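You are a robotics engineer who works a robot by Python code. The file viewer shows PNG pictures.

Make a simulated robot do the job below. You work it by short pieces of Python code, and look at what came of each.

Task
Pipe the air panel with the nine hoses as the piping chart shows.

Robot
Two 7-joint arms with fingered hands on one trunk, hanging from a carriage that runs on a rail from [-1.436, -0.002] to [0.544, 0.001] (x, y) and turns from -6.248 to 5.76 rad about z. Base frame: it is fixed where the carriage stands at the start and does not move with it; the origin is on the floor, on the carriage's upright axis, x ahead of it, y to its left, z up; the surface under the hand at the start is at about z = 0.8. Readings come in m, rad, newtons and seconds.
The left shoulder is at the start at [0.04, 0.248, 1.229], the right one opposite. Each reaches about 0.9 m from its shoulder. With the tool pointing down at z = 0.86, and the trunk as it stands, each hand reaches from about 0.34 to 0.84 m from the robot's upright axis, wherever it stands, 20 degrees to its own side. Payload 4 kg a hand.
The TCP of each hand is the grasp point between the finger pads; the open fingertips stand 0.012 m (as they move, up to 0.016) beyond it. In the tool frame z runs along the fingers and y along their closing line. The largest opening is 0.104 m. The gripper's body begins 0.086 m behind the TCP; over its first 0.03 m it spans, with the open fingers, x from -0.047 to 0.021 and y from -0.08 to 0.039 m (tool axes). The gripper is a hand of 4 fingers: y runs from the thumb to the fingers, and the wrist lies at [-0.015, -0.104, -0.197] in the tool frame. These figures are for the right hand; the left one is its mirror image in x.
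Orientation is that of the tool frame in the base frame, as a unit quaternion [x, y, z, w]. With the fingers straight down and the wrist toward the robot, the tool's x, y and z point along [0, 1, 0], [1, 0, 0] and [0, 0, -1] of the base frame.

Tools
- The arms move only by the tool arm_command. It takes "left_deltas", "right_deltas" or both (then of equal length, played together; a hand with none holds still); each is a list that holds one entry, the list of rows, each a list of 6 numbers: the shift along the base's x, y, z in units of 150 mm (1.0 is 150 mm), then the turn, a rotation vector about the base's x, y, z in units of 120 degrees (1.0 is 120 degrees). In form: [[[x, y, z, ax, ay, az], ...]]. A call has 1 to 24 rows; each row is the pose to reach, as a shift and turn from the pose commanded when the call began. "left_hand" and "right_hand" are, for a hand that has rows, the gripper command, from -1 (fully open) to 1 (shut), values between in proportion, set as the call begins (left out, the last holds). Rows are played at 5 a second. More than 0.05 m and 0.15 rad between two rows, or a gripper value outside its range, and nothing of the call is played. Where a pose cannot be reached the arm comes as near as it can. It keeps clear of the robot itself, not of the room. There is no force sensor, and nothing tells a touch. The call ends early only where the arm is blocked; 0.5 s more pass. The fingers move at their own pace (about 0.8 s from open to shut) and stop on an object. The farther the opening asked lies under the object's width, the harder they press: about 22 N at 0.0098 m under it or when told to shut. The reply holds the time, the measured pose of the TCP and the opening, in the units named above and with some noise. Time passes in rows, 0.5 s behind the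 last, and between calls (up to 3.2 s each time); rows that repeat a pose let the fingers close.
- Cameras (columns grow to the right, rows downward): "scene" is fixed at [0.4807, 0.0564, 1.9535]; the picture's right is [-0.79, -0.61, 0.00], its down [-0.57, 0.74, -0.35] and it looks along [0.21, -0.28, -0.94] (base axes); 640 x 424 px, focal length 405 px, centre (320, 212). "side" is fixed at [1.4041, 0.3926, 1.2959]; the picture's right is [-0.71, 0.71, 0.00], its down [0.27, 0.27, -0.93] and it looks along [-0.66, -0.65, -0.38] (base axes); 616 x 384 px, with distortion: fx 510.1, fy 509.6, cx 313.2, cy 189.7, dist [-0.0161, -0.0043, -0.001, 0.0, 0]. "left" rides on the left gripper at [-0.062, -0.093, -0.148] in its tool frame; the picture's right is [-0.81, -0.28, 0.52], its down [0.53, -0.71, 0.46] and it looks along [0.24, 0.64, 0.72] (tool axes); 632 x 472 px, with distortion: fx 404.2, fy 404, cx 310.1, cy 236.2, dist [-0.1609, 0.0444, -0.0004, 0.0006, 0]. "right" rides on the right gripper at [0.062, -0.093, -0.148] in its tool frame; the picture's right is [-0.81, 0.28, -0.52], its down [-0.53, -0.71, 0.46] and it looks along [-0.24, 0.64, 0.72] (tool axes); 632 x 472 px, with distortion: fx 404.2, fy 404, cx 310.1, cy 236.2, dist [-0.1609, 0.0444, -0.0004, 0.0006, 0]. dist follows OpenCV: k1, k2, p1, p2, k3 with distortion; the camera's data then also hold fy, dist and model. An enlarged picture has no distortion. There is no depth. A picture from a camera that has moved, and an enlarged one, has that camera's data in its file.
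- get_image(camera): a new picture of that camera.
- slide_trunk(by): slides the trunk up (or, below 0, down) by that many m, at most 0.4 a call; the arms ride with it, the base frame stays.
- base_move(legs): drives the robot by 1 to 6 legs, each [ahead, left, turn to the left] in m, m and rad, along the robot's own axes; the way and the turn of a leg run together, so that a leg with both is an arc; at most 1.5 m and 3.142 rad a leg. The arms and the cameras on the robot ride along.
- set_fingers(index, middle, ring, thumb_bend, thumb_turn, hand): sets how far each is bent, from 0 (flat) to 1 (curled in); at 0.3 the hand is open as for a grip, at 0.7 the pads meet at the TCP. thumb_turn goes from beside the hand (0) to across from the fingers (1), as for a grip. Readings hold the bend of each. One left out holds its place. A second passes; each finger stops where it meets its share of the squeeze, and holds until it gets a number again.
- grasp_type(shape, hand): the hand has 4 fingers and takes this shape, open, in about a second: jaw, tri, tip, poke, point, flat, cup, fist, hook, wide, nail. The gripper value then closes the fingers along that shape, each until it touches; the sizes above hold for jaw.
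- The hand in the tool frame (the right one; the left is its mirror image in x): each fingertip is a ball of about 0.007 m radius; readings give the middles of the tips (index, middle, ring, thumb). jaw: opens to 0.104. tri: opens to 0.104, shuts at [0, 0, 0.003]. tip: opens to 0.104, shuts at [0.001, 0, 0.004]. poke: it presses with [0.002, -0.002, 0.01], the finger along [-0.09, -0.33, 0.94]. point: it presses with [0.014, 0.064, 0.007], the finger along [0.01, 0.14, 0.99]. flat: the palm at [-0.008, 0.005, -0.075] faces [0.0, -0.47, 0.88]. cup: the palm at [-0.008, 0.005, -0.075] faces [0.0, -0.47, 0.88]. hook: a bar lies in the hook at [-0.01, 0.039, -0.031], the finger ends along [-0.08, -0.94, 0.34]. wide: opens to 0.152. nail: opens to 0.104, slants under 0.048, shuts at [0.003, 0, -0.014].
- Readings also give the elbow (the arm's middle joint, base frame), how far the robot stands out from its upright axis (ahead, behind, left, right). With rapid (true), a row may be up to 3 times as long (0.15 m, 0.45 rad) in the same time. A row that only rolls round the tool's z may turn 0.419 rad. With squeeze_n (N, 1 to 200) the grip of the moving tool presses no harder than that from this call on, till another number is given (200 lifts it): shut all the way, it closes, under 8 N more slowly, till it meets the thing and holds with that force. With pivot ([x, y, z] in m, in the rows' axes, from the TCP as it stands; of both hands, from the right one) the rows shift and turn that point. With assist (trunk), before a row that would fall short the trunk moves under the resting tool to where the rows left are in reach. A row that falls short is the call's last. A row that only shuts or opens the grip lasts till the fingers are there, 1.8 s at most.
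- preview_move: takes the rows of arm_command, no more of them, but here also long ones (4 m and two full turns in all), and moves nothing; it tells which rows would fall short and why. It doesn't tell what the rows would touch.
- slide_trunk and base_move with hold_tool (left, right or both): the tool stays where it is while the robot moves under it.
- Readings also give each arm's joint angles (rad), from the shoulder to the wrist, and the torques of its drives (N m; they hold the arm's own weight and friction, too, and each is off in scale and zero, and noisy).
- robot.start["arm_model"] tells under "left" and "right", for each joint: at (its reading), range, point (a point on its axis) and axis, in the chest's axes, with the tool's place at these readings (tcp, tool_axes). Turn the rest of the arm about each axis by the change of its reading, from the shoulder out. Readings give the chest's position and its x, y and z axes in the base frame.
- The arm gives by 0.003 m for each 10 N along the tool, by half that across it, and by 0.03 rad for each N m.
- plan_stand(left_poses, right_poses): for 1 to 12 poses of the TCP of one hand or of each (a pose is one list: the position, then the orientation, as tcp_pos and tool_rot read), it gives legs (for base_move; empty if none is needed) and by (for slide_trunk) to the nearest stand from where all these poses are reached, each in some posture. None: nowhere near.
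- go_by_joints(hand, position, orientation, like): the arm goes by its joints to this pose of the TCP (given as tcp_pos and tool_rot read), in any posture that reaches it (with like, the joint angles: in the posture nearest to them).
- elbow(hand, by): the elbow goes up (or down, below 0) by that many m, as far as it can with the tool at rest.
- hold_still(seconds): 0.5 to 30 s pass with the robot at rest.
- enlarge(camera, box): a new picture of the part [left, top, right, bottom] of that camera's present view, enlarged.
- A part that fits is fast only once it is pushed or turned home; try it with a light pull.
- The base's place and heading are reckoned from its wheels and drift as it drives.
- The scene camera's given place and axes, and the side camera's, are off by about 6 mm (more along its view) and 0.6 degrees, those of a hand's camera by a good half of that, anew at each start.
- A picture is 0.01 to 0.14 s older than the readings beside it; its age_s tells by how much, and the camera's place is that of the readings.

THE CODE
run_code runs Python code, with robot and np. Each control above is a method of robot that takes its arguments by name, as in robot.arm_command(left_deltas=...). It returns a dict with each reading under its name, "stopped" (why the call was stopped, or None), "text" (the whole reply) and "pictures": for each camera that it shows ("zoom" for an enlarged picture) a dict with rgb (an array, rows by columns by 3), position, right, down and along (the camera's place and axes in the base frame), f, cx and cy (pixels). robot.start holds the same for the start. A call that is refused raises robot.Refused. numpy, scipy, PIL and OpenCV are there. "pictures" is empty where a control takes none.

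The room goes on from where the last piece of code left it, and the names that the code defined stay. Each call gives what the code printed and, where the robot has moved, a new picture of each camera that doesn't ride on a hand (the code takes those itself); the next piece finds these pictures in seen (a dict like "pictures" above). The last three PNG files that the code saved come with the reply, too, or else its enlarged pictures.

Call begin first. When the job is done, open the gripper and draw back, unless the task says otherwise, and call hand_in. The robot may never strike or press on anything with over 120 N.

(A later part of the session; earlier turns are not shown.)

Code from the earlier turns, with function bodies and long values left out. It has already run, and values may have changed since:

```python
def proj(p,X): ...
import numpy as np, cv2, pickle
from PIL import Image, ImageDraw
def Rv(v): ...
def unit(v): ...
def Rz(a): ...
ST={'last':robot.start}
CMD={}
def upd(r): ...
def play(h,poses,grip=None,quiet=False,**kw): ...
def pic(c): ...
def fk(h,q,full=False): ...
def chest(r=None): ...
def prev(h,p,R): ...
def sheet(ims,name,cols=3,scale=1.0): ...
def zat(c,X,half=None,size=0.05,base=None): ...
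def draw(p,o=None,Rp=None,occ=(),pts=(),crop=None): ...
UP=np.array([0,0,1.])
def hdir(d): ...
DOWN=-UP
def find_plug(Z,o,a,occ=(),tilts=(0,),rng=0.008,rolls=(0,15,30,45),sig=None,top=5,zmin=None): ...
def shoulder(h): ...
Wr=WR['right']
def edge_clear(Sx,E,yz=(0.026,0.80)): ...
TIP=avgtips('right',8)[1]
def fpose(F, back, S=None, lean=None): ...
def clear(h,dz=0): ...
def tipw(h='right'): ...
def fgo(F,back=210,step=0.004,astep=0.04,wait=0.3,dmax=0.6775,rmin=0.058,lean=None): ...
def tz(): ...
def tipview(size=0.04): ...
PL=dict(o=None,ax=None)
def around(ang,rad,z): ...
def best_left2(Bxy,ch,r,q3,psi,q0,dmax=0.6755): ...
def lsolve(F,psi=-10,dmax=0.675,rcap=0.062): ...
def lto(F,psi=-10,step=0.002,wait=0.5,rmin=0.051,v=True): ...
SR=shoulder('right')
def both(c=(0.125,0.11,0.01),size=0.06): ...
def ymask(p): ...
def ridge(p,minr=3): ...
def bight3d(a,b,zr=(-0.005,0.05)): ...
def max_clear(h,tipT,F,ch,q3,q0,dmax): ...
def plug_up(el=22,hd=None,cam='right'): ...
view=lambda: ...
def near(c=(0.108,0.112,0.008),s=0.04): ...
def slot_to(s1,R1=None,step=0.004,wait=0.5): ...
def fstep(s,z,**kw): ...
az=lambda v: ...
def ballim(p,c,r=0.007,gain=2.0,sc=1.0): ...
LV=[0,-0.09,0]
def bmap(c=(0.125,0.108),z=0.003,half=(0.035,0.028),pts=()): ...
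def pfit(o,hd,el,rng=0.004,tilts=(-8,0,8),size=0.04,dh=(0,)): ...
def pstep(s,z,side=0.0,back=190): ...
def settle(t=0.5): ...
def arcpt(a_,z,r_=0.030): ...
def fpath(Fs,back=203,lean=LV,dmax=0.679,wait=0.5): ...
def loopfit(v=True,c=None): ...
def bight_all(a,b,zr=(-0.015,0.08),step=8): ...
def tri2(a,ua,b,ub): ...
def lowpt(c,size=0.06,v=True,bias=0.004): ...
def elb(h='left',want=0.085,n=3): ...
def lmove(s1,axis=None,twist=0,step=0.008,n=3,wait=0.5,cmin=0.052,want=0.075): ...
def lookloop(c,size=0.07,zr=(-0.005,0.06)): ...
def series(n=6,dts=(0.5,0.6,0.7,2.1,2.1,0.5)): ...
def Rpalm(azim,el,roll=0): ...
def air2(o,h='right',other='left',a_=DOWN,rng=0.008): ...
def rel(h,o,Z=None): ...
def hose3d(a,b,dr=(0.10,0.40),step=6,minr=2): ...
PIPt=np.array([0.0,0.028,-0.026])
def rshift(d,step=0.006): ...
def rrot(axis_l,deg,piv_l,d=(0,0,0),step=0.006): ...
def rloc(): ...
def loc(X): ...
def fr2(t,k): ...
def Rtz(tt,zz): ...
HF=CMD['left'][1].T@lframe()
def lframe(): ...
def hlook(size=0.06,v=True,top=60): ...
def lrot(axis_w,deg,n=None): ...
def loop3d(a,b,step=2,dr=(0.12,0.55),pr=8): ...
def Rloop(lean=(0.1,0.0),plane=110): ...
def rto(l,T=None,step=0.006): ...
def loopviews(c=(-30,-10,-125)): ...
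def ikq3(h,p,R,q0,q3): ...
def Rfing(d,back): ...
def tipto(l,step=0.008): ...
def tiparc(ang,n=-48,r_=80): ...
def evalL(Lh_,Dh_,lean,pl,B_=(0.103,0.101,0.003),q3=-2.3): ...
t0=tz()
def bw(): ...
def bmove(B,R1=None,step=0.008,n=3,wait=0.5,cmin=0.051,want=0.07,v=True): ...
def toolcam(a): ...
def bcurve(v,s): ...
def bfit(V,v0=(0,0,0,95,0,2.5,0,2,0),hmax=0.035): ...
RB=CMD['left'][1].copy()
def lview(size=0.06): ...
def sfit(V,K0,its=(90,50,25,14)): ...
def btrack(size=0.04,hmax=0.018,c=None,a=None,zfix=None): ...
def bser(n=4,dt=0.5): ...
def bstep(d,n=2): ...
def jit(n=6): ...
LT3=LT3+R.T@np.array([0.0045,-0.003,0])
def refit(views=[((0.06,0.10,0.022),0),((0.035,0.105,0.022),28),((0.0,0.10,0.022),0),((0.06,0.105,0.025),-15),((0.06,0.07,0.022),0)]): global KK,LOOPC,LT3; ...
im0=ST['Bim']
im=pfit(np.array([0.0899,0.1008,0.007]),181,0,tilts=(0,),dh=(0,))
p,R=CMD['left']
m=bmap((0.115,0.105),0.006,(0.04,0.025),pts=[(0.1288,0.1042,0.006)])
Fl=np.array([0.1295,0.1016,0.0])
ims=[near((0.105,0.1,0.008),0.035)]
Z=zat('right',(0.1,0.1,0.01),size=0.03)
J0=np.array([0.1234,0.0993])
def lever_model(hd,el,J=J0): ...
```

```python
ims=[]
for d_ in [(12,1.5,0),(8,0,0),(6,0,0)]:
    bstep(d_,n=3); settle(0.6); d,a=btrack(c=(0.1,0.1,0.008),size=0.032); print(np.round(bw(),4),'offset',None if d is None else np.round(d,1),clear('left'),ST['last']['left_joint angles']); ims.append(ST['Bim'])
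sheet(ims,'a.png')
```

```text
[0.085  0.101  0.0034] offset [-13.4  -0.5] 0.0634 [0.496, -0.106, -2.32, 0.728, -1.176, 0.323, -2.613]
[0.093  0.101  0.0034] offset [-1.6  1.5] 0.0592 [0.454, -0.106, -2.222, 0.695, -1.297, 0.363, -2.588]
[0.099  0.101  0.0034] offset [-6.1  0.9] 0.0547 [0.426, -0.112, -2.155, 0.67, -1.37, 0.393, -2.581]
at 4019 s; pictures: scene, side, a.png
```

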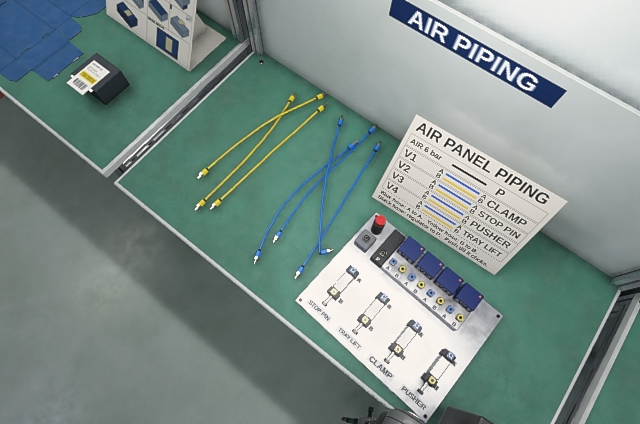

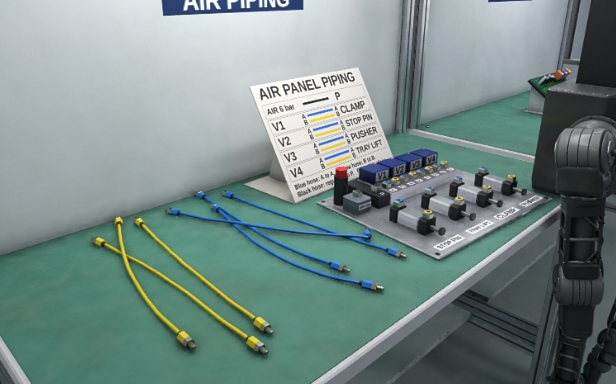

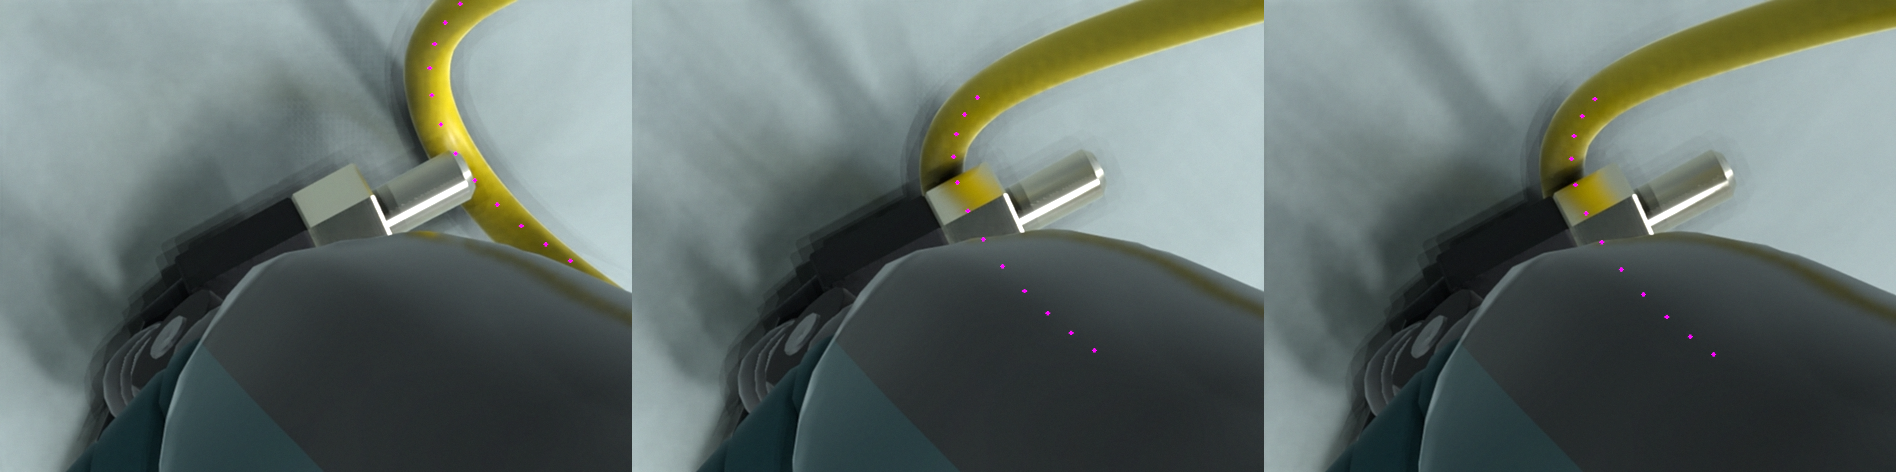

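```python
def fpath(Fs,back=203,lean=LV,dmax=0.679,wait=0.5,cmin=0.046):
    poses=[]
    for F_ in Fs:
        p,R,d=fpose(F_,back,SR,lean)
        if d>dmax: p=p+UP*(d-dmax)*1.01; print('raised',round(d-dmax,4))
        poses.append((p,R))
    r=play('right',poses)
    if r['bad']: raise RuntimeError('arm')
    settle(wait); print('tip',np.round(tipw(),4),clear('right'),tz(),r['right_joint angles'][3],r['right_joint torques'][:2])
    if clear('right')<cmin or tz()<t0-0.0015: raise RuntimeError('clear')
def blook(s=0.032,c=(0.1,0.1,0.008)):
    d,a=btrack(c=c,size=s); print('cmd',np.round(bw(),4),'offset',None if d is None else np.round(d,1),'at',np.round(ST['B'],4),clear('left'),ST['last']['left_bend'][:3]); return ST['Bim'] if d is not None else np.clip(a['rgb']*1.5,0,255)
fpath([Fl+[0,0,0.0108]],dmax=0.680); ims=[blook()]
upd(robot.elbow(hand='left',by=0.012)); ims.append(blook())
bstep((2,0,1.0),n=2); settle(0.6); ims.append(blook())
sheet(ims,'a.png')
```

```text
raised 0.0006
tip [0.1295 0.1003 0.0131] 0.0502 0.9564999999999999 0.349 [2.84, -1.6]
cmd [0.099  0.101  0.0034] offset [-5.1  1. ] at [0.0939 0.102  0.0034] 0.0546 [0.78, 0.8, 0.8]
cmd [0.099  0.101  0.0034] offset [-5.5  0.6] at [0.0935 0.1016 0.0034] 0.06 [0.78, 0.8, 0.8]
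cmd [0.101  0.101  0.0044] offset [-8.2  0.7] at [0.0928 0.1017 0.0044] 0.0592 [0.78, 0.8, 0.8]
at 4022 s; pictures: scene, side, a.png
```

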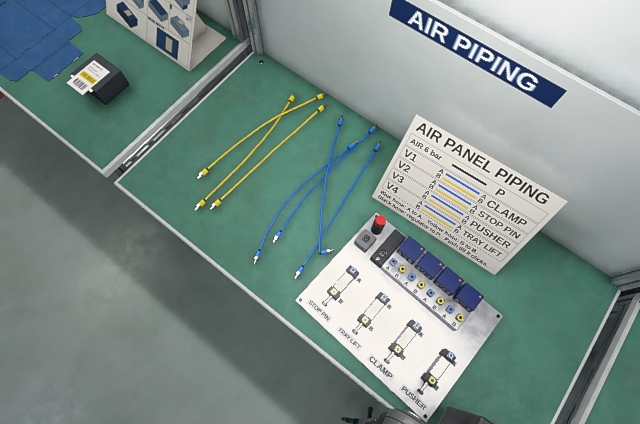

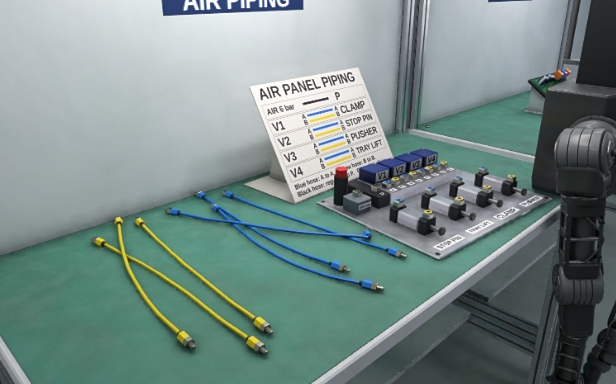

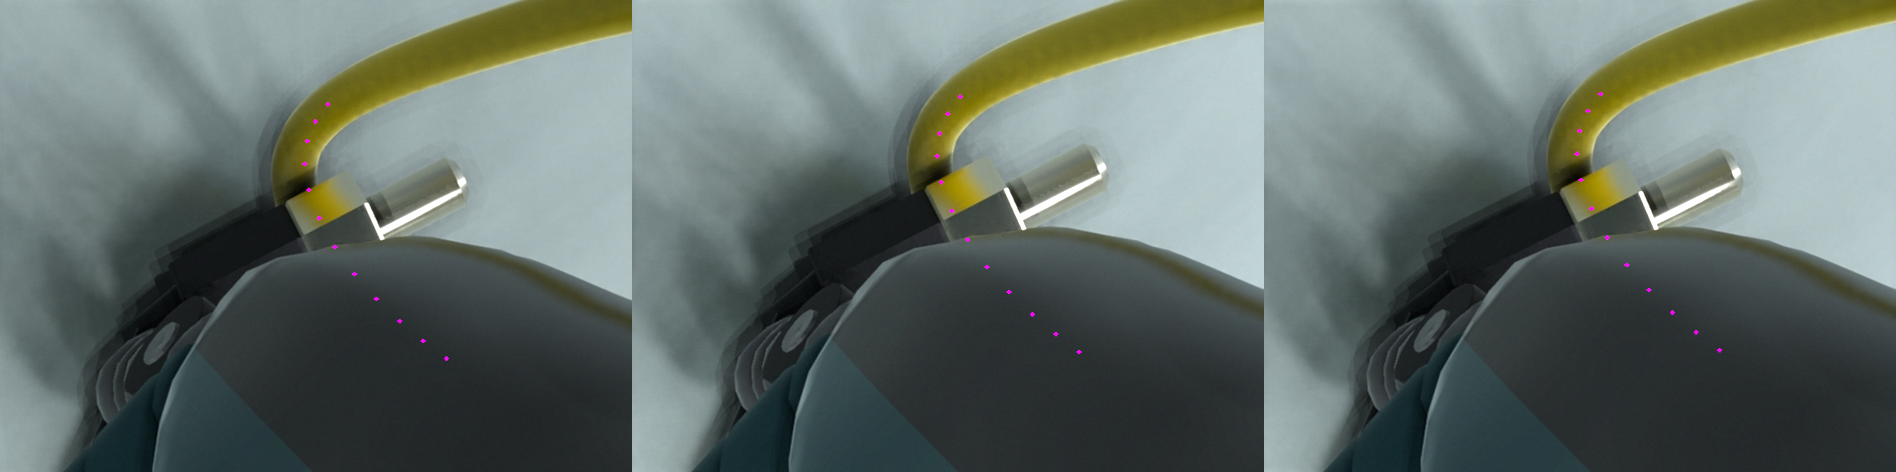

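```python
bstep((0,0,-1.6),n=2); settle(0.5); ims=[blook()]
fpath([Fl+[0,0,0.013],Fl+[0,0,0.015],Fl+[0,0,0.018],Fl+[0.002,0,0.023],Fl+[0.006,0.006,0.028],Fl+[0.01,0.016,0.032]]); bstep((-4,0,0)); settle(0.5); ims.append(blook())
ims.append(pfit(np.array([0.0925,0.1,0.015]),178,20,tilts=(-8,0,8),dh=(0,)))
sheet(ims,'a.png')
```

```text
cmd [0.101  0.101  0.0028] offset [-7.4 -0.7] at [0.0936 0.1003 0.0028] 0.0549 [0.78, 0.8, 0.8]
tip [0.1393 0.1179 0.0329] 0.0663 0.9564999999999999 0.688 [3.94, -0.67]
cmd [0.097  0.101  0.0028] offset [-1.5  0.9] at [0.0955 0.1019 0.0028] 0.0552 [0.78, 0.8, 0.8]
plug [0.0936 0.1021 0.0166] hd 177.1 rise 15.9 score 0.41 rear [0.1186 0.1009 0.0095] tip [0.1395 0.1174 0.0336] off [-0.      0.0002 -0.0016]
at 4027 s; pictures: scene, side, a.png
```

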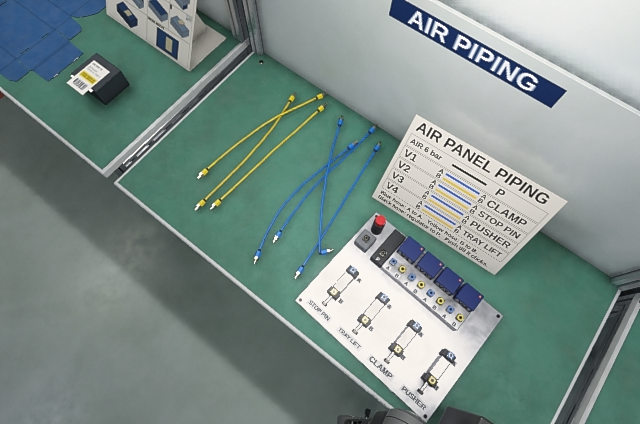

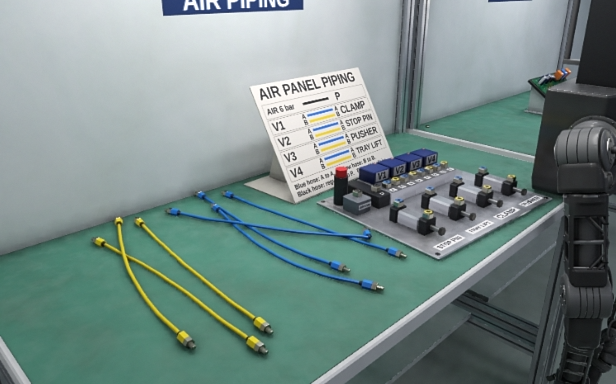

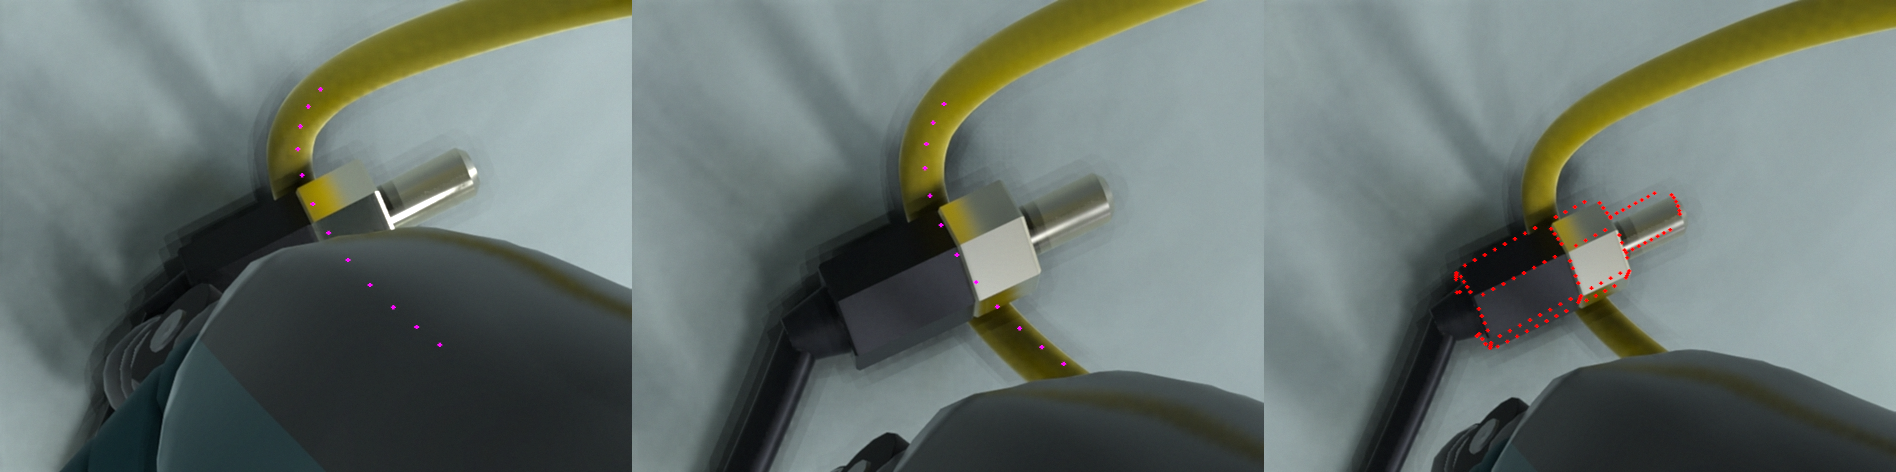

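```python
Bc=np.array([0.0955,0.1015,0.0028]); q0=np.array(ST['last']['left_joint angles']); print(q0)
def Lpose(B,lean,yaw=0,south=0):
    R_=Rv(np.array([0,-1.,0])*np.radians(lean))@Rv(np.array([-1.,0,0])*np.radians(south))@Rz(yaw)@RB; return np.array(B)-R_@LT3,R_
for lean,yaw,south in [(0,0,0),(8,0,0),(16,0,0),(22,0,0),(16,-10,0),(16,10,0),(16,0,6),(16,10,8),(22,10,8),(16,20,10)]:
    p_,R_=Lpose(Bc,lean,yaw,south); w_=p_+R_@(Wr*[-1,1,1]); s=f"{lean} {yaw} {south} PIP {np.round(p_+R_@PIPt,3)} d {np.linalg.norm(w_-shoulder('left')):.3f} g {np.round((R_@HF).T@DOWN,2)}"
    for q3 in (-2.1,-2.35):
        q,e=ikq3('left',p_,R_,q0,q3); c,C=chest(); el=c+C@fk('left',q,True)[2][3]; s+=f" | {np.round(q[3:],2)} cl {edge_clear(shoulder('left'),el):.3f}"
    print(s)
q0=np.array(ST['last']['right_joint angles'])
for F_,ln in [((0.087,0.102,0.032),(0,-0.09,0)),((0.087,0.102,0.032),(-0.12,-0.09,0)),((0.077,0.102,0.02),(0,-0.09,0)),((0.077,0.102,0.02),(-0.08,-0.07,0)),((0.08,0.102,0.03),(-0.15,-0.07,0)),((0.08,0.102,0.03),(-0.22,-0.07,0))]:
    p_,R_,d=fpose(F_,190,SR,ln); q,e=ikq3('right',p_,R_,q0,-2.2); c,C=chest(); el=c+C@fk('right',q,True)[2][3]
    print(F_,ln,'d',round(d,4),'wrist',np.round(p_+R_@Wr,3),np.round(q,2),round(edge_clear(shoulder('right'),el),3))
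```

```text
[ 0.426 -0.105 -2.15   0.674 -1.372  0.393 -2.587]
0 0 0 PIP [0.083 0.108 0.185] d 0.656 g [ 0.08 -0.43 -0.9 ] | [ 0.7  -1.46  0.4  -2.55] cl 0.053 | [ 0.7  -1.14  0.32 -2.61] cl 0.062
8 0 0 PIP [0.058 0.108 0.181] d 0.658 g [ 0.07 -0.55 -0.83] | [ 0.68 -0.93  0.36 -3.14] cl 0.051 | [ 0.68 -0.49  0.31 -3.34] cl 0.059
16 0 0 PIP [0.034 0.108 0.174] d 0.671 g [ 0.05 -0.66 -0.75] | [ 0.48 -0.38  0.52 -3.76] cl 0.042 | [ 0.48 -0.03  0.5  -3.88] cl 0.047
22 0 0 PIP [0.016 0.108 0.167] d 0.688 g [ 0.04 -0.74 -0.68] | [ 0.18 -0.17  0.74 -4.02] cl 0.030 | [ 0.18  0.1   0.74 -4.05] cl 0.030
16 -10 0 PIP [0.035 0.111 0.175] d 0.675 g [ 0.1  -0.66 -0.75] | [ 0.39 -0.55  0.6  -3.75] cl 0.043 | [ 0.39 -0.23  0.58 -3.83] cl 0.047
16 10 0 PIP [0.033 0.106 0.174] d 0.667 g [ 0.01 -0.65 -0.76] | [ 0.55 -0.18  0.44 -3.82] cl 0.039 | [ 0.55  0.22  0.45 -3.98] cl 0.045
16 0 6 PIP [0.034 0.127 0.173] d 0.690 g [-0.05 -0.65 -0.75] | [ 0.18 -0.41  0.75 -3.7 ] cl 0.038 | [ 0.18 -0.14  0.74 -3.73] cl 0.038
16 10 8 PIP [0.033 0.132 0.172] d 0.689 g [-0.12 -0.62 -0.77] | [ 0.18 -0.3   0.74 -3.63] cl 0.036 | [ 0.18 -0.02  0.73 -3.67] cl 0.036
22 10 8 PIP [0.016 0.132 0.164] d 0.707 g [-0.15 -0.7  -0.7 ] | [ 0.18 -0.18  0.8  -3.79] cl 0.035 | [ 0.18  0.09  0.8  -3.82] cl 0.035
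16 20 10 PIP [0.033 0.135 0.171] d 0.686 g [-0.19 -0.58 -0.79] | [ 0.18 -0.2   0.72 -3.56] cl 0.034 | [ 0.18  0.08  0.72 -3.59] cl 0.034
(0.087, 0.102, 0.032) (0, -0.09, 0) d 0.6653 wrist [0.13  0.113 0.303] [ 0.29  0.11 -2.2   0.62  0.45 -0.46  0.09] 0.066
(0.087, 0.102, 0.032) (-0.12, -0.09, 0) d 0.6678 wrist [0.161 0.113 0.297] [ 0.27  0.14 -2.2   0.58  0.31 -0.29  0.21] 0.063
(0.077, 0.102, 0.02) (0, -0.09, 0) d 0.6787 wrist [0.122 0.114 0.291] [ 0.21 -0.01 -2.2   0.36  0.6  -0.35 -0.06] 0.053
(0.077, 0.102, 0.02) (-0.08, -0.07, 0) d 0.6792 wrist [0.143 0.108 0.287] [ 0.19  0.01 -2.2   0.34  0.44 -0.24  0.09] 0.05
(0.08, 0.102, 0.03) (-0.15, -0.07, 0) d 0.6717 wrist [0.163 0.108 0.292] [ 0.24  0.12 -2.2   0.52  0.17 -0.24  0.35] 0.059
(0.08, 0.102, 0.03) (-0.22, -0.07, 0) d 0.6759 wrist [0.179 0.108 0.286] [ 0.21  0.11 -2.2   0.43 -0.15 -0.13  0.66] 0.055
at 4027 s; pictures: none, as the robot has not moved
```

```python
elb('left',0.066)
p_,R_=Lpose(bw()+[-0.008,0,0],3); bmove(p_+R_@LT3,R_,step=0.003,want=0.06); ims=[blook()]
LN=[-0.12,-0.08,0]; BKA=197
elb('right',0.08)
p_,R_,d=fpose((0.0887,0.102,0.034),BKA,SR,LN); print(prev('right',p_,R_)[:300])
r=fgo([0.125,0.104,0.038],BKA,step=0.005,astep=0.02,lean=LN); print(clear('right'),r['right_joint angles'])
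ims.append(pfit(np.array([0.093,0.102,0.016]),177,18,tilts=(-6,0,6),dh=(0,))); ims.append(pic('left'))
sheet(ims,'a.png')
```

```text
bight [0.089  0.101  0.0028] clear 0.0602 0.9564999999999999 [0.466, -0.075, -2.264, 0.707, -1.04, 0.316, -2.836] [5.87, -3.8] [0.78, 0.8, 0.8]
cmd [0.089  0.101  0.0028] offset [5.5 1.2] at [0.0945 0.1022 0.0028] 0.0602 [0.78, 0.8, 0.8]
every row is in reach
right fingertips at the last pose, as now bent (base frame): [[0.192, 0.113, 0.095], [0.09, 0.102, 0.035], [0.179, 0.141, 0.101], [0.237, 0.132, 0.11]]
0.0659 [0.267, 0.271, -2.075, 0.719, 0.117, -0.365, 0.134]
plug [0.092  0.1027 0.0155] hd 174.5 rise 18.5 score 0.56 rear [0.1166 0.1003 0.0073] tip [0.1252 0.1053 0.0387] off [-0.0002 -0.0013 -0.0007]
at 4034 s; pictures: scene, side, a.png
```

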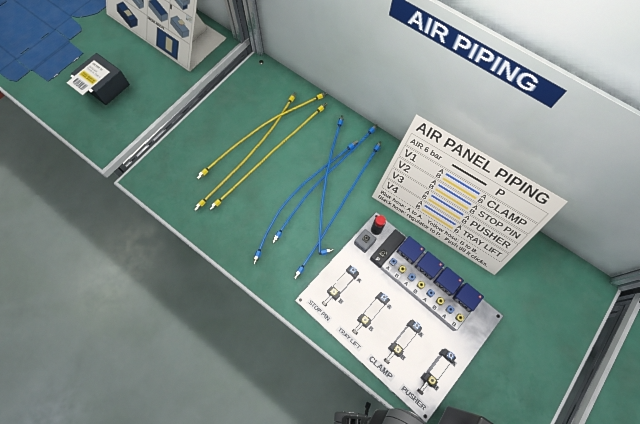

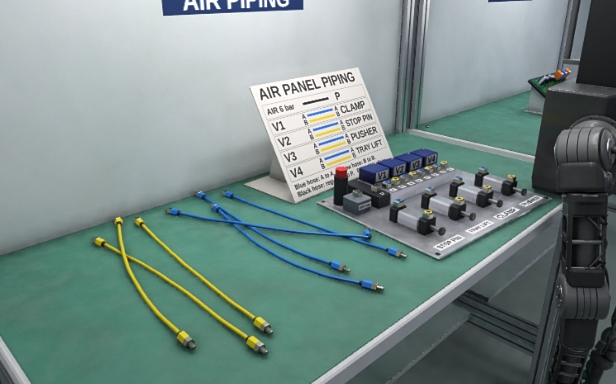

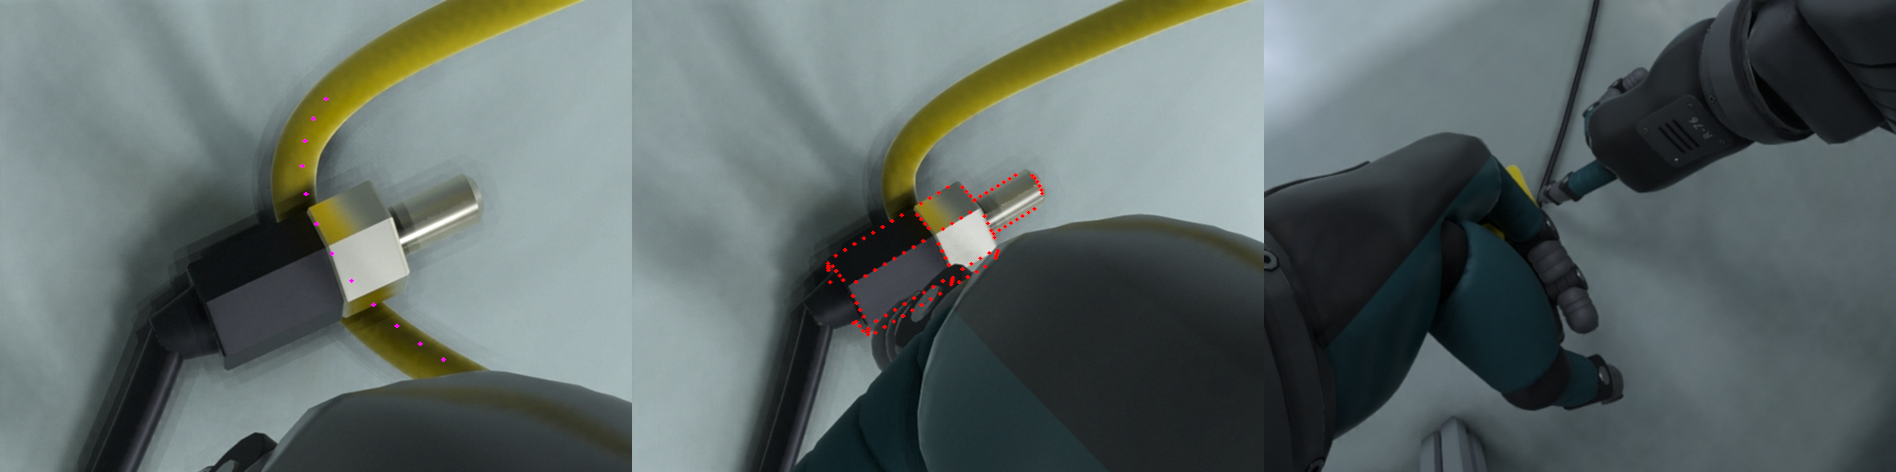

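```python
def fp(Fs,**kw): fpath([np.array(f,float) for f in Fs],back=BKA,lean=LN,**kw)
def nz(c=(0.105,0.101,0.012),s=0.035): return np.clip(zat('right',c,size=s)['rgb']*1.6,0,255)
ims=[]
fp([(0.118,0.103,0.038),(0.111,0.1025,0.038),(0.104,0.102,0.038)]); ims.append(nz())
fp([(0.098,0.102,0.038),(0.092,0.102,0.037),(0.087,0.102,0.035)]); ims.append(nz())
fp([(0.0868,0.102,0.032),(0.0868,0.102,0.029)]); ims.append(nz()); ims+=[pic('right'),pic('left')]
print(ST['last']['left_bend'],ST['last']['right_bend'])
sheet(ims,'a.png')
```

```text
tip [0.1049 0.1021 0.0384] 0.0642 0.9564999999999999 0.689 [2.65, 0.5]
tip [0.0898 0.1011 0.0351] 0.0609 0.9564999999999999 0.625 [3.16, -0.81]
tip [0.0872 0.1034 0.0297] 0.0584 0.9564999999999999 0.536 [2.95, -0.38]
[0.78, 0.8, 0.8, 0.58, 1.0] [0.8, 0.0, 0.8, 0.34, 0.97]
at 4039 s; pictures: scene, side, a.png
```

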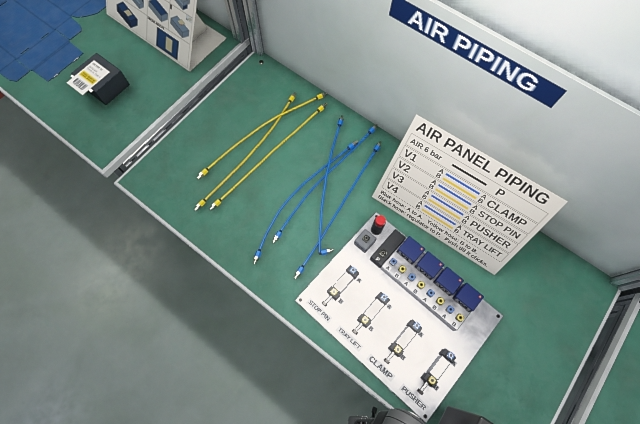

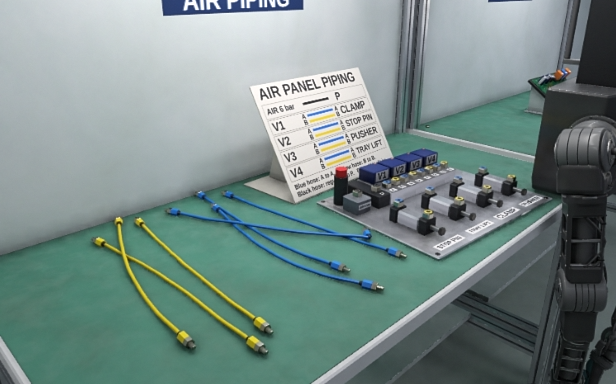

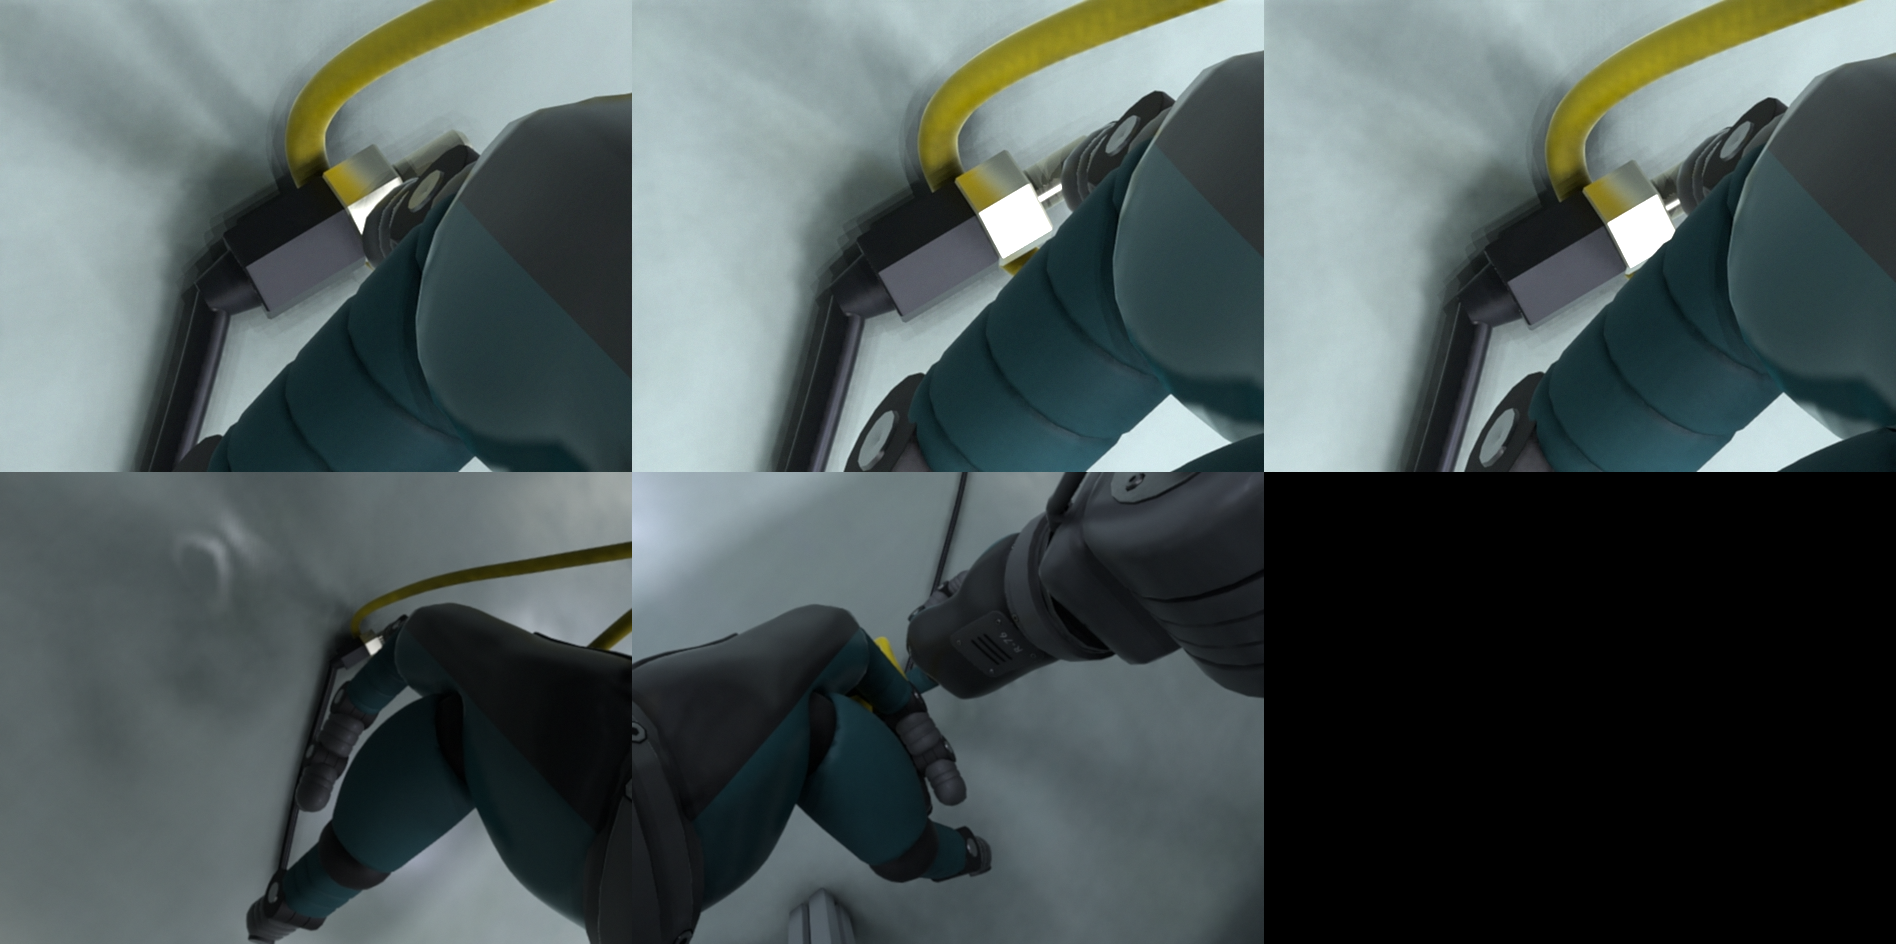

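```python
def pf(el,size=0.035):
    o=PL['o']; a0=PL['ax']; piv=o-a0*0.008; a1=hdir(PL['hd'])*np.cos(np.radians(el))+UP*np.sin(np.radians(el))
    Z=zat('right',piv+[0.008,0,0],size=size); occ=[(tipw()+unit(np.array([0.3,0.04,1]))*k,0.008) for k in (0,0.008,0.016,0.024)]
    o1,Q,s=find_plug(Z,piv+a1*0.008,a1,occ,tilts=(-6,0,6),rng=0.004,rolls=(0,15,30,45),top=4,sig=[0.002]*3+[0.15]*3)[:3]; a_=Q[:,2]
    off=CMD['right'][0]+CMD['right'][1]@TIP-tipw(); PL.update(o=o1,ax=a_,hd=az(a_)%360,el=np.degrees(np.arcsin(a_[2])),off=off)
    nu=unit(UP-a_*a_[2]); bl=tipw()-o1
    print('face',np.round(o1+off,4),'hd',round(PL['hd'],1),'rise',round(PL['el'],1),'score',round(s,2),'joint',np.round(o1+off-a_*0.033,4),'ball s,n,lat',np.round(np.array([bl@a_,bl@nu,bl@np.cross(nu,a_)])*1000,1))
    return np.clip(draw(Z,o1,Q,occ)*1.6,0,255)
ims=[]
fp([(0.0862,0.102,0.0275),(0.0852,0.102,0.026)]); ims.append(pf(10))
fp([(0.0842,0.102,0.0245),(0.0832,0.102,0.023)]); ims.append(pf(PL['el']-12))
sheet(ims,'a.png')
```

```text
tip [0.0847 0.1019 0.0293] 0.056 0.9564999999999999 0.496 [3.38, -1.74]
face [0.0896 0.106  0.0076] hd 174.8 rise 19.1 score 0.57 joint [ 0.1207  0.1032 -0.0032] ball s,n,lat [ 9.8 16.   4.4]
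tip [0.0829 0.1014 0.0244] 0.0526 0.9564999999999999 0.414 [2.22, -1.46]
face [0.0896 0.1028 0.0106] hd 176.6 rise 2.8 score 0.5 joint [0.1225 0.1008 0.0089] ball s,n,lat [ 7.  12.1  1.2]
at 4042 s; pictures: scene, side, a.png
```

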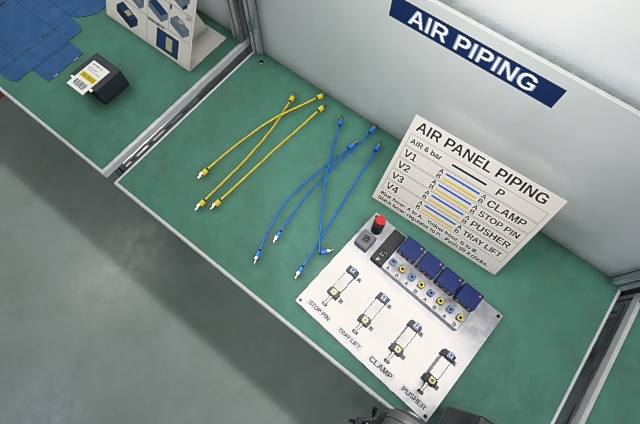

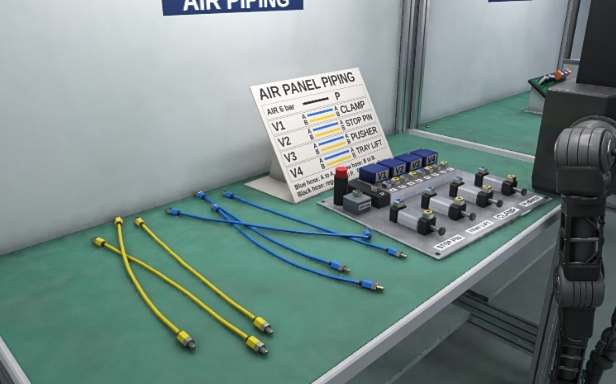

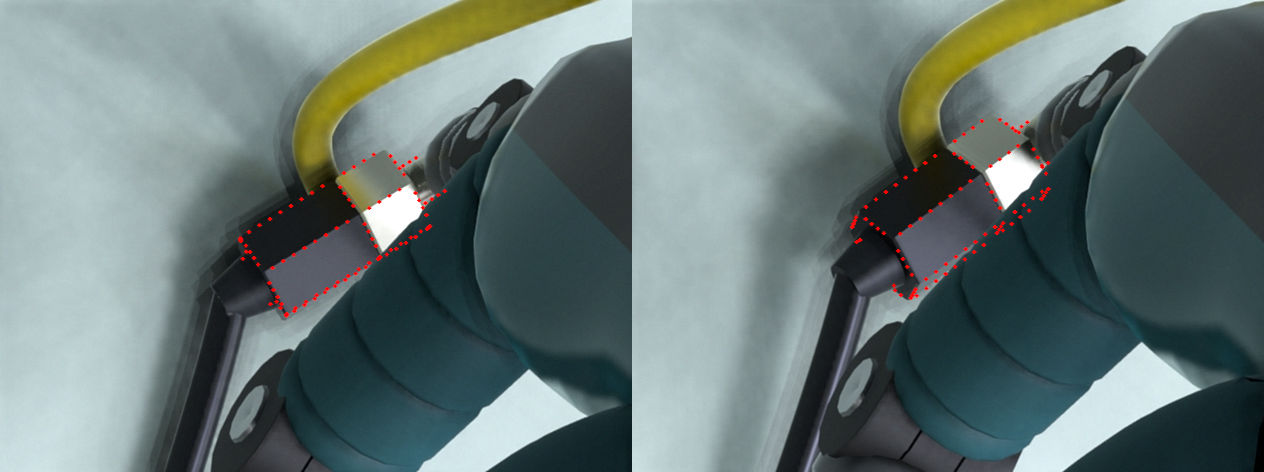

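```python
ims=[]
bmove(bw()+[0.009,0,0],step=0.003,want=0.06,wait=0.3)
for d_ in [(0.003,0,0.004),(0.003,0,0.004)]:
    bmove(bw()+d_,step=0.002,want=0.06,wait=0.5); ims.append(pf(PL['el']-12))
sheet(ims+[pic('left')],'a.png')
```

```text
bight [0.098  0.101  0.0028] clear 0.0572 0.9564999999999999 [0.456, -0.099, -2.26, 0.679, -1.042, 0.325, -2.834] [5.87, -3.46] [0.78, 0.8, 0.8]
bight [0.101  0.101  0.0068] clear 0.059 0.9564999999999999 [0.464, -0.086, -2.238, 0.714, -1.127, 0.326, -2.763] [5.96, -4.15] [0.78, 0.8, 0.8]
face [0.0899 0.1018 0.0101] hd 174.5 rise 1.5 score 0.58 joint [0.1228 0.0986 0.0092] ball s,n,lat [ 7.1 12.7  0.4]
bight [0.104  0.101  0.0108] clear 0.0681 0.9564999999999999 [0.536, -0.15, -2.459, 0.73, -0.768, 0.255, -2.89] [6.41, -3.89] [0.78, 0.8, 0.8]
face [0.09   0.1031 0.0108] hd 174.4 rise 11.7 score 0.57 joint [0.1221 0.1    0.0041] ball s,n,lat [ 9.  10.6  1.8]
at 4049 s; pictures: scene, side, a.png
```

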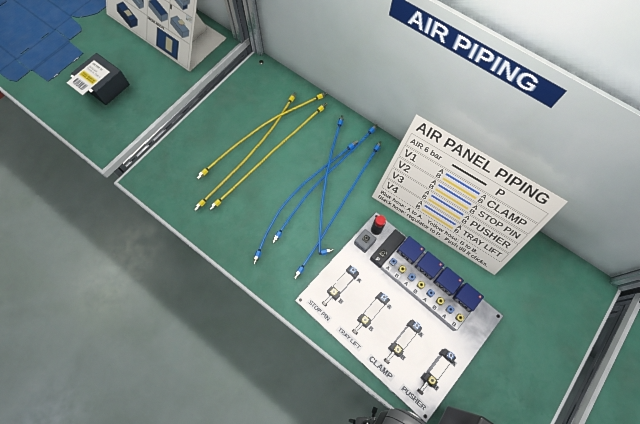

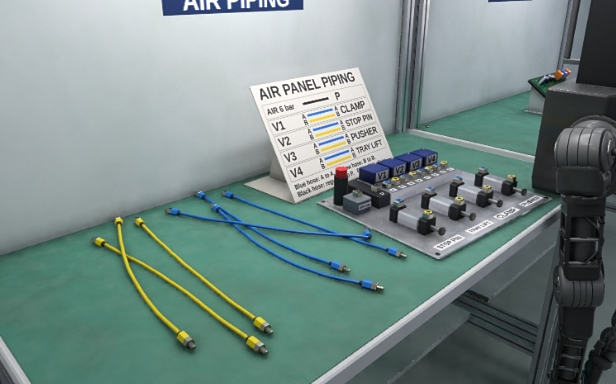

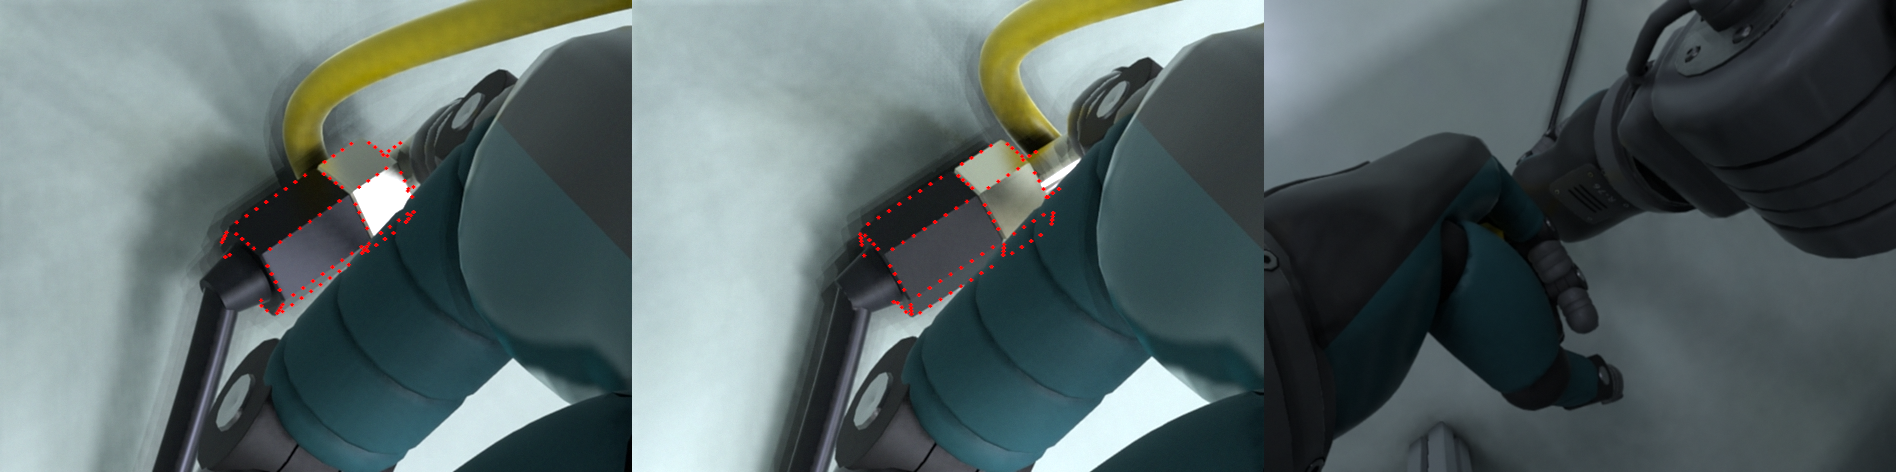

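```python
fp([(0.0835,0.102,0.027),(0.0845,0.102,0.031),(0.087,0.102,0.036),(0.093,0.102,0.039)]); ims=[nz()]
bmove(bw()+[-0.006,0,-0.004],step=0.002,want=0.06,wait=0.3)
fp([(0.1,0.102,0.04),(0.11,0.103,0.04),(0.12,0.104,0.04),(0.13,0.106,0.038)]); ims.append(nz())
bmove([0.086,0.101,0.0034],RB,step=0.002,want=0.06,wait=0.5); ims.append(blook())
BKA=186; LN=[-0.01,-0.09,0]; r=fgo([0.134,0.107,0.03],BKA,step=0.004,astep=0.03,lean=LN); print(clear('right'),r['right_joint angles'])
PL.update(o=np.array([0.09,0.102,0.009]),ax=hdir(175),hd=175); ims.append(pf(5))
sheet(ims,'a.png',cols=2)
```

```text
tip [0.0943 0.1024 0.0402] 0.0636 0.9564999999999999 0.686 [3.55, -0.29]
bight [0.098  0.101  0.0068] clear 0.0646 0.9564999999999999 [0.508, -0.119, -2.382, 0.717, -0.878, 0.279, -2.868] [6.04, -4.3] [0.78, 0.8, 0.8]
tip [0.1309 0.1073 0.0395] 0.0662 0.9564999999999999 0.723 [3.72, 0.32]
bight [0.086  0.101  0.0034] clear 0.061 0.9564999999999999 [0.482, -0.099, -2.279, 0.723, -1.222, 0.335, -2.609] [5.53, -3.75] [0.78, 0.8, 0.8]
cmd [0.086  0.101  0.0034] offset [0.3 0.6] at [0.0863 0.1016 0.0034] 0.061 [0.78, 0.8, 0.8]
0.065 [0.26, 0.213, -2.063, 0.672, 0.386, -0.49, 0.073]
face [0.0905 0.1058 0.0133] hd 168.2 rise 11.7 score 0.63 joint [0.1221 0.0992 0.0066] ball s,n,lat [-38.1  24.9 -10.1]
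at 4060 s; pictures: scene, side, a.png
```

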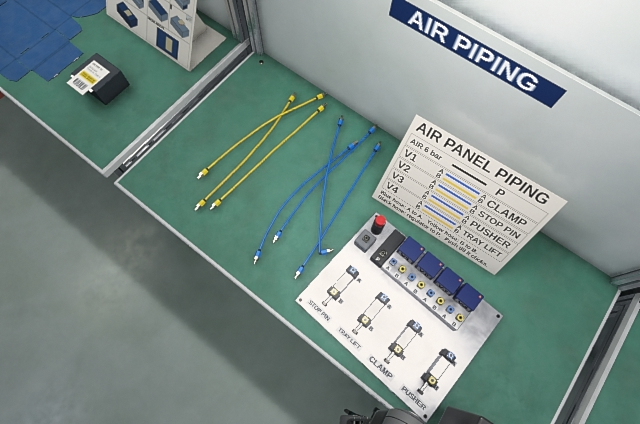

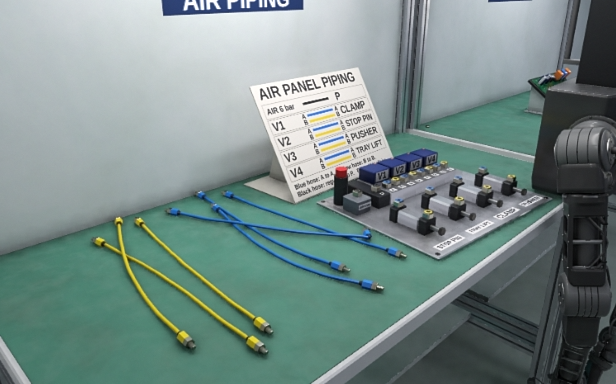

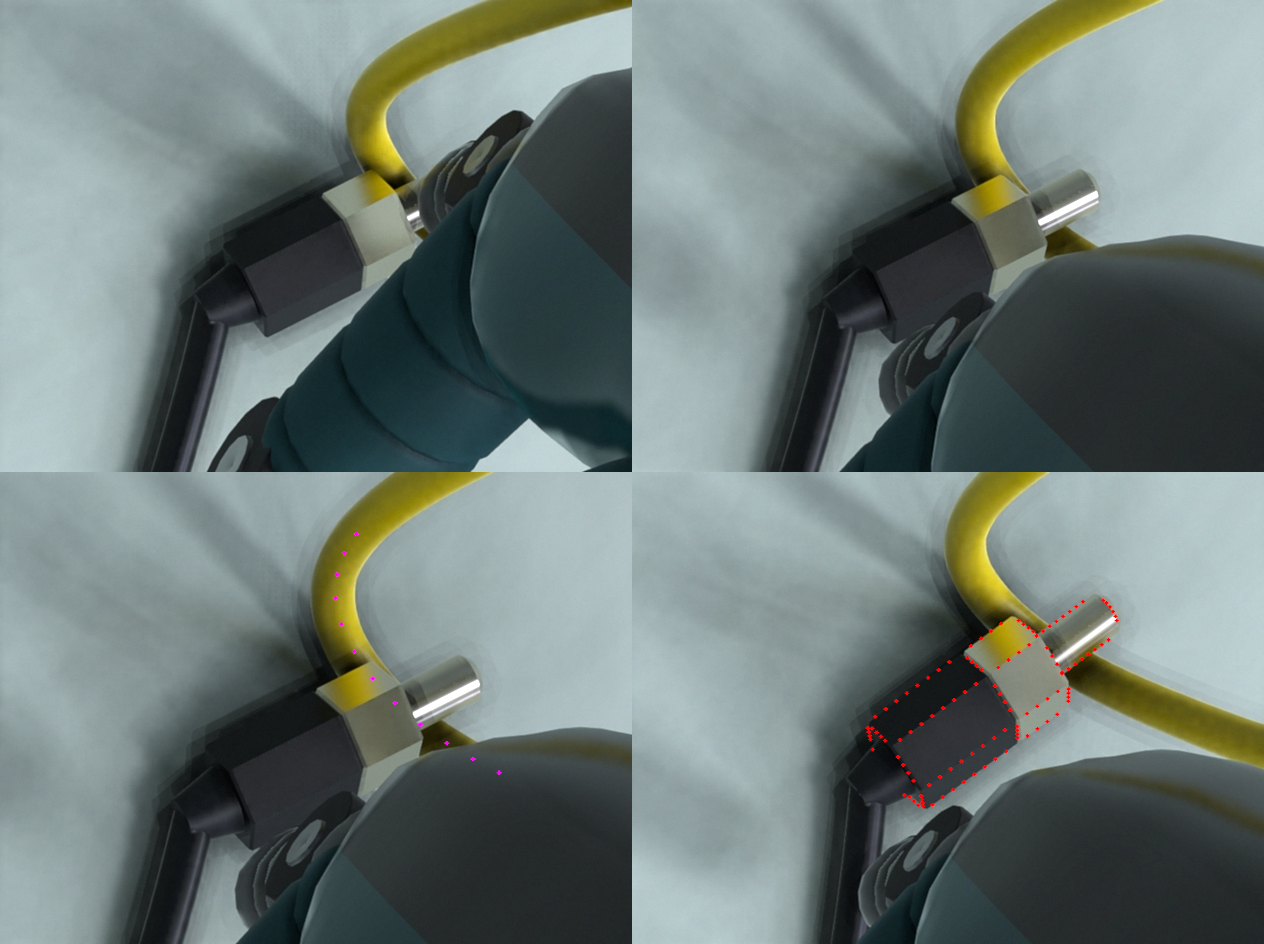

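```python
ims=[]
for B_ in [(0.089,0.0995,0.008),(0.089,0.096,0.009),(0.088,0.096,0.003)]:
    bmove(B_,step=0.002,want=0.06,wait=0.7,v=False); ims.append(pf(PL['el']))
    d,a=btrack(c=(0.1,0.1,0.008),size=0.035); print(np.round(bw(),4),np.round(d,1),clear('left'))
sheet(ims,'a.png')
```

```text
face [0.0897 0.1061 0.0125] hd 168.3 rise 13.0 score 0.62 joint [0.1211 0.0996 0.0051] ball s,n,lat [-38.2  26.8  -9.9]
[0.089  0.0995 0.008 ] [-3.8  3. ] 0.0625
face [0.0895 0.1062 0.0125] hd 168.3 rise 12.9 score 0.63 joint [0.121  0.0997 0.0052] ball s,n,lat [-38.4  26.7  -9.8]
[0.089 0.096 0.009] [-3.2  9.8] 0.0582
face [0.0891 0.1052 0.0106] hd 170.8 rise 6.5 score 0.62 joint [0.1214 0.0999 0.0069] ball s,n,lat [-41.6  24.3  -9. ]
[0.088 0.096 0.003] [-3.9  5.8] 0.0609
at 4067 s; pictures: scene, side, a.png
```

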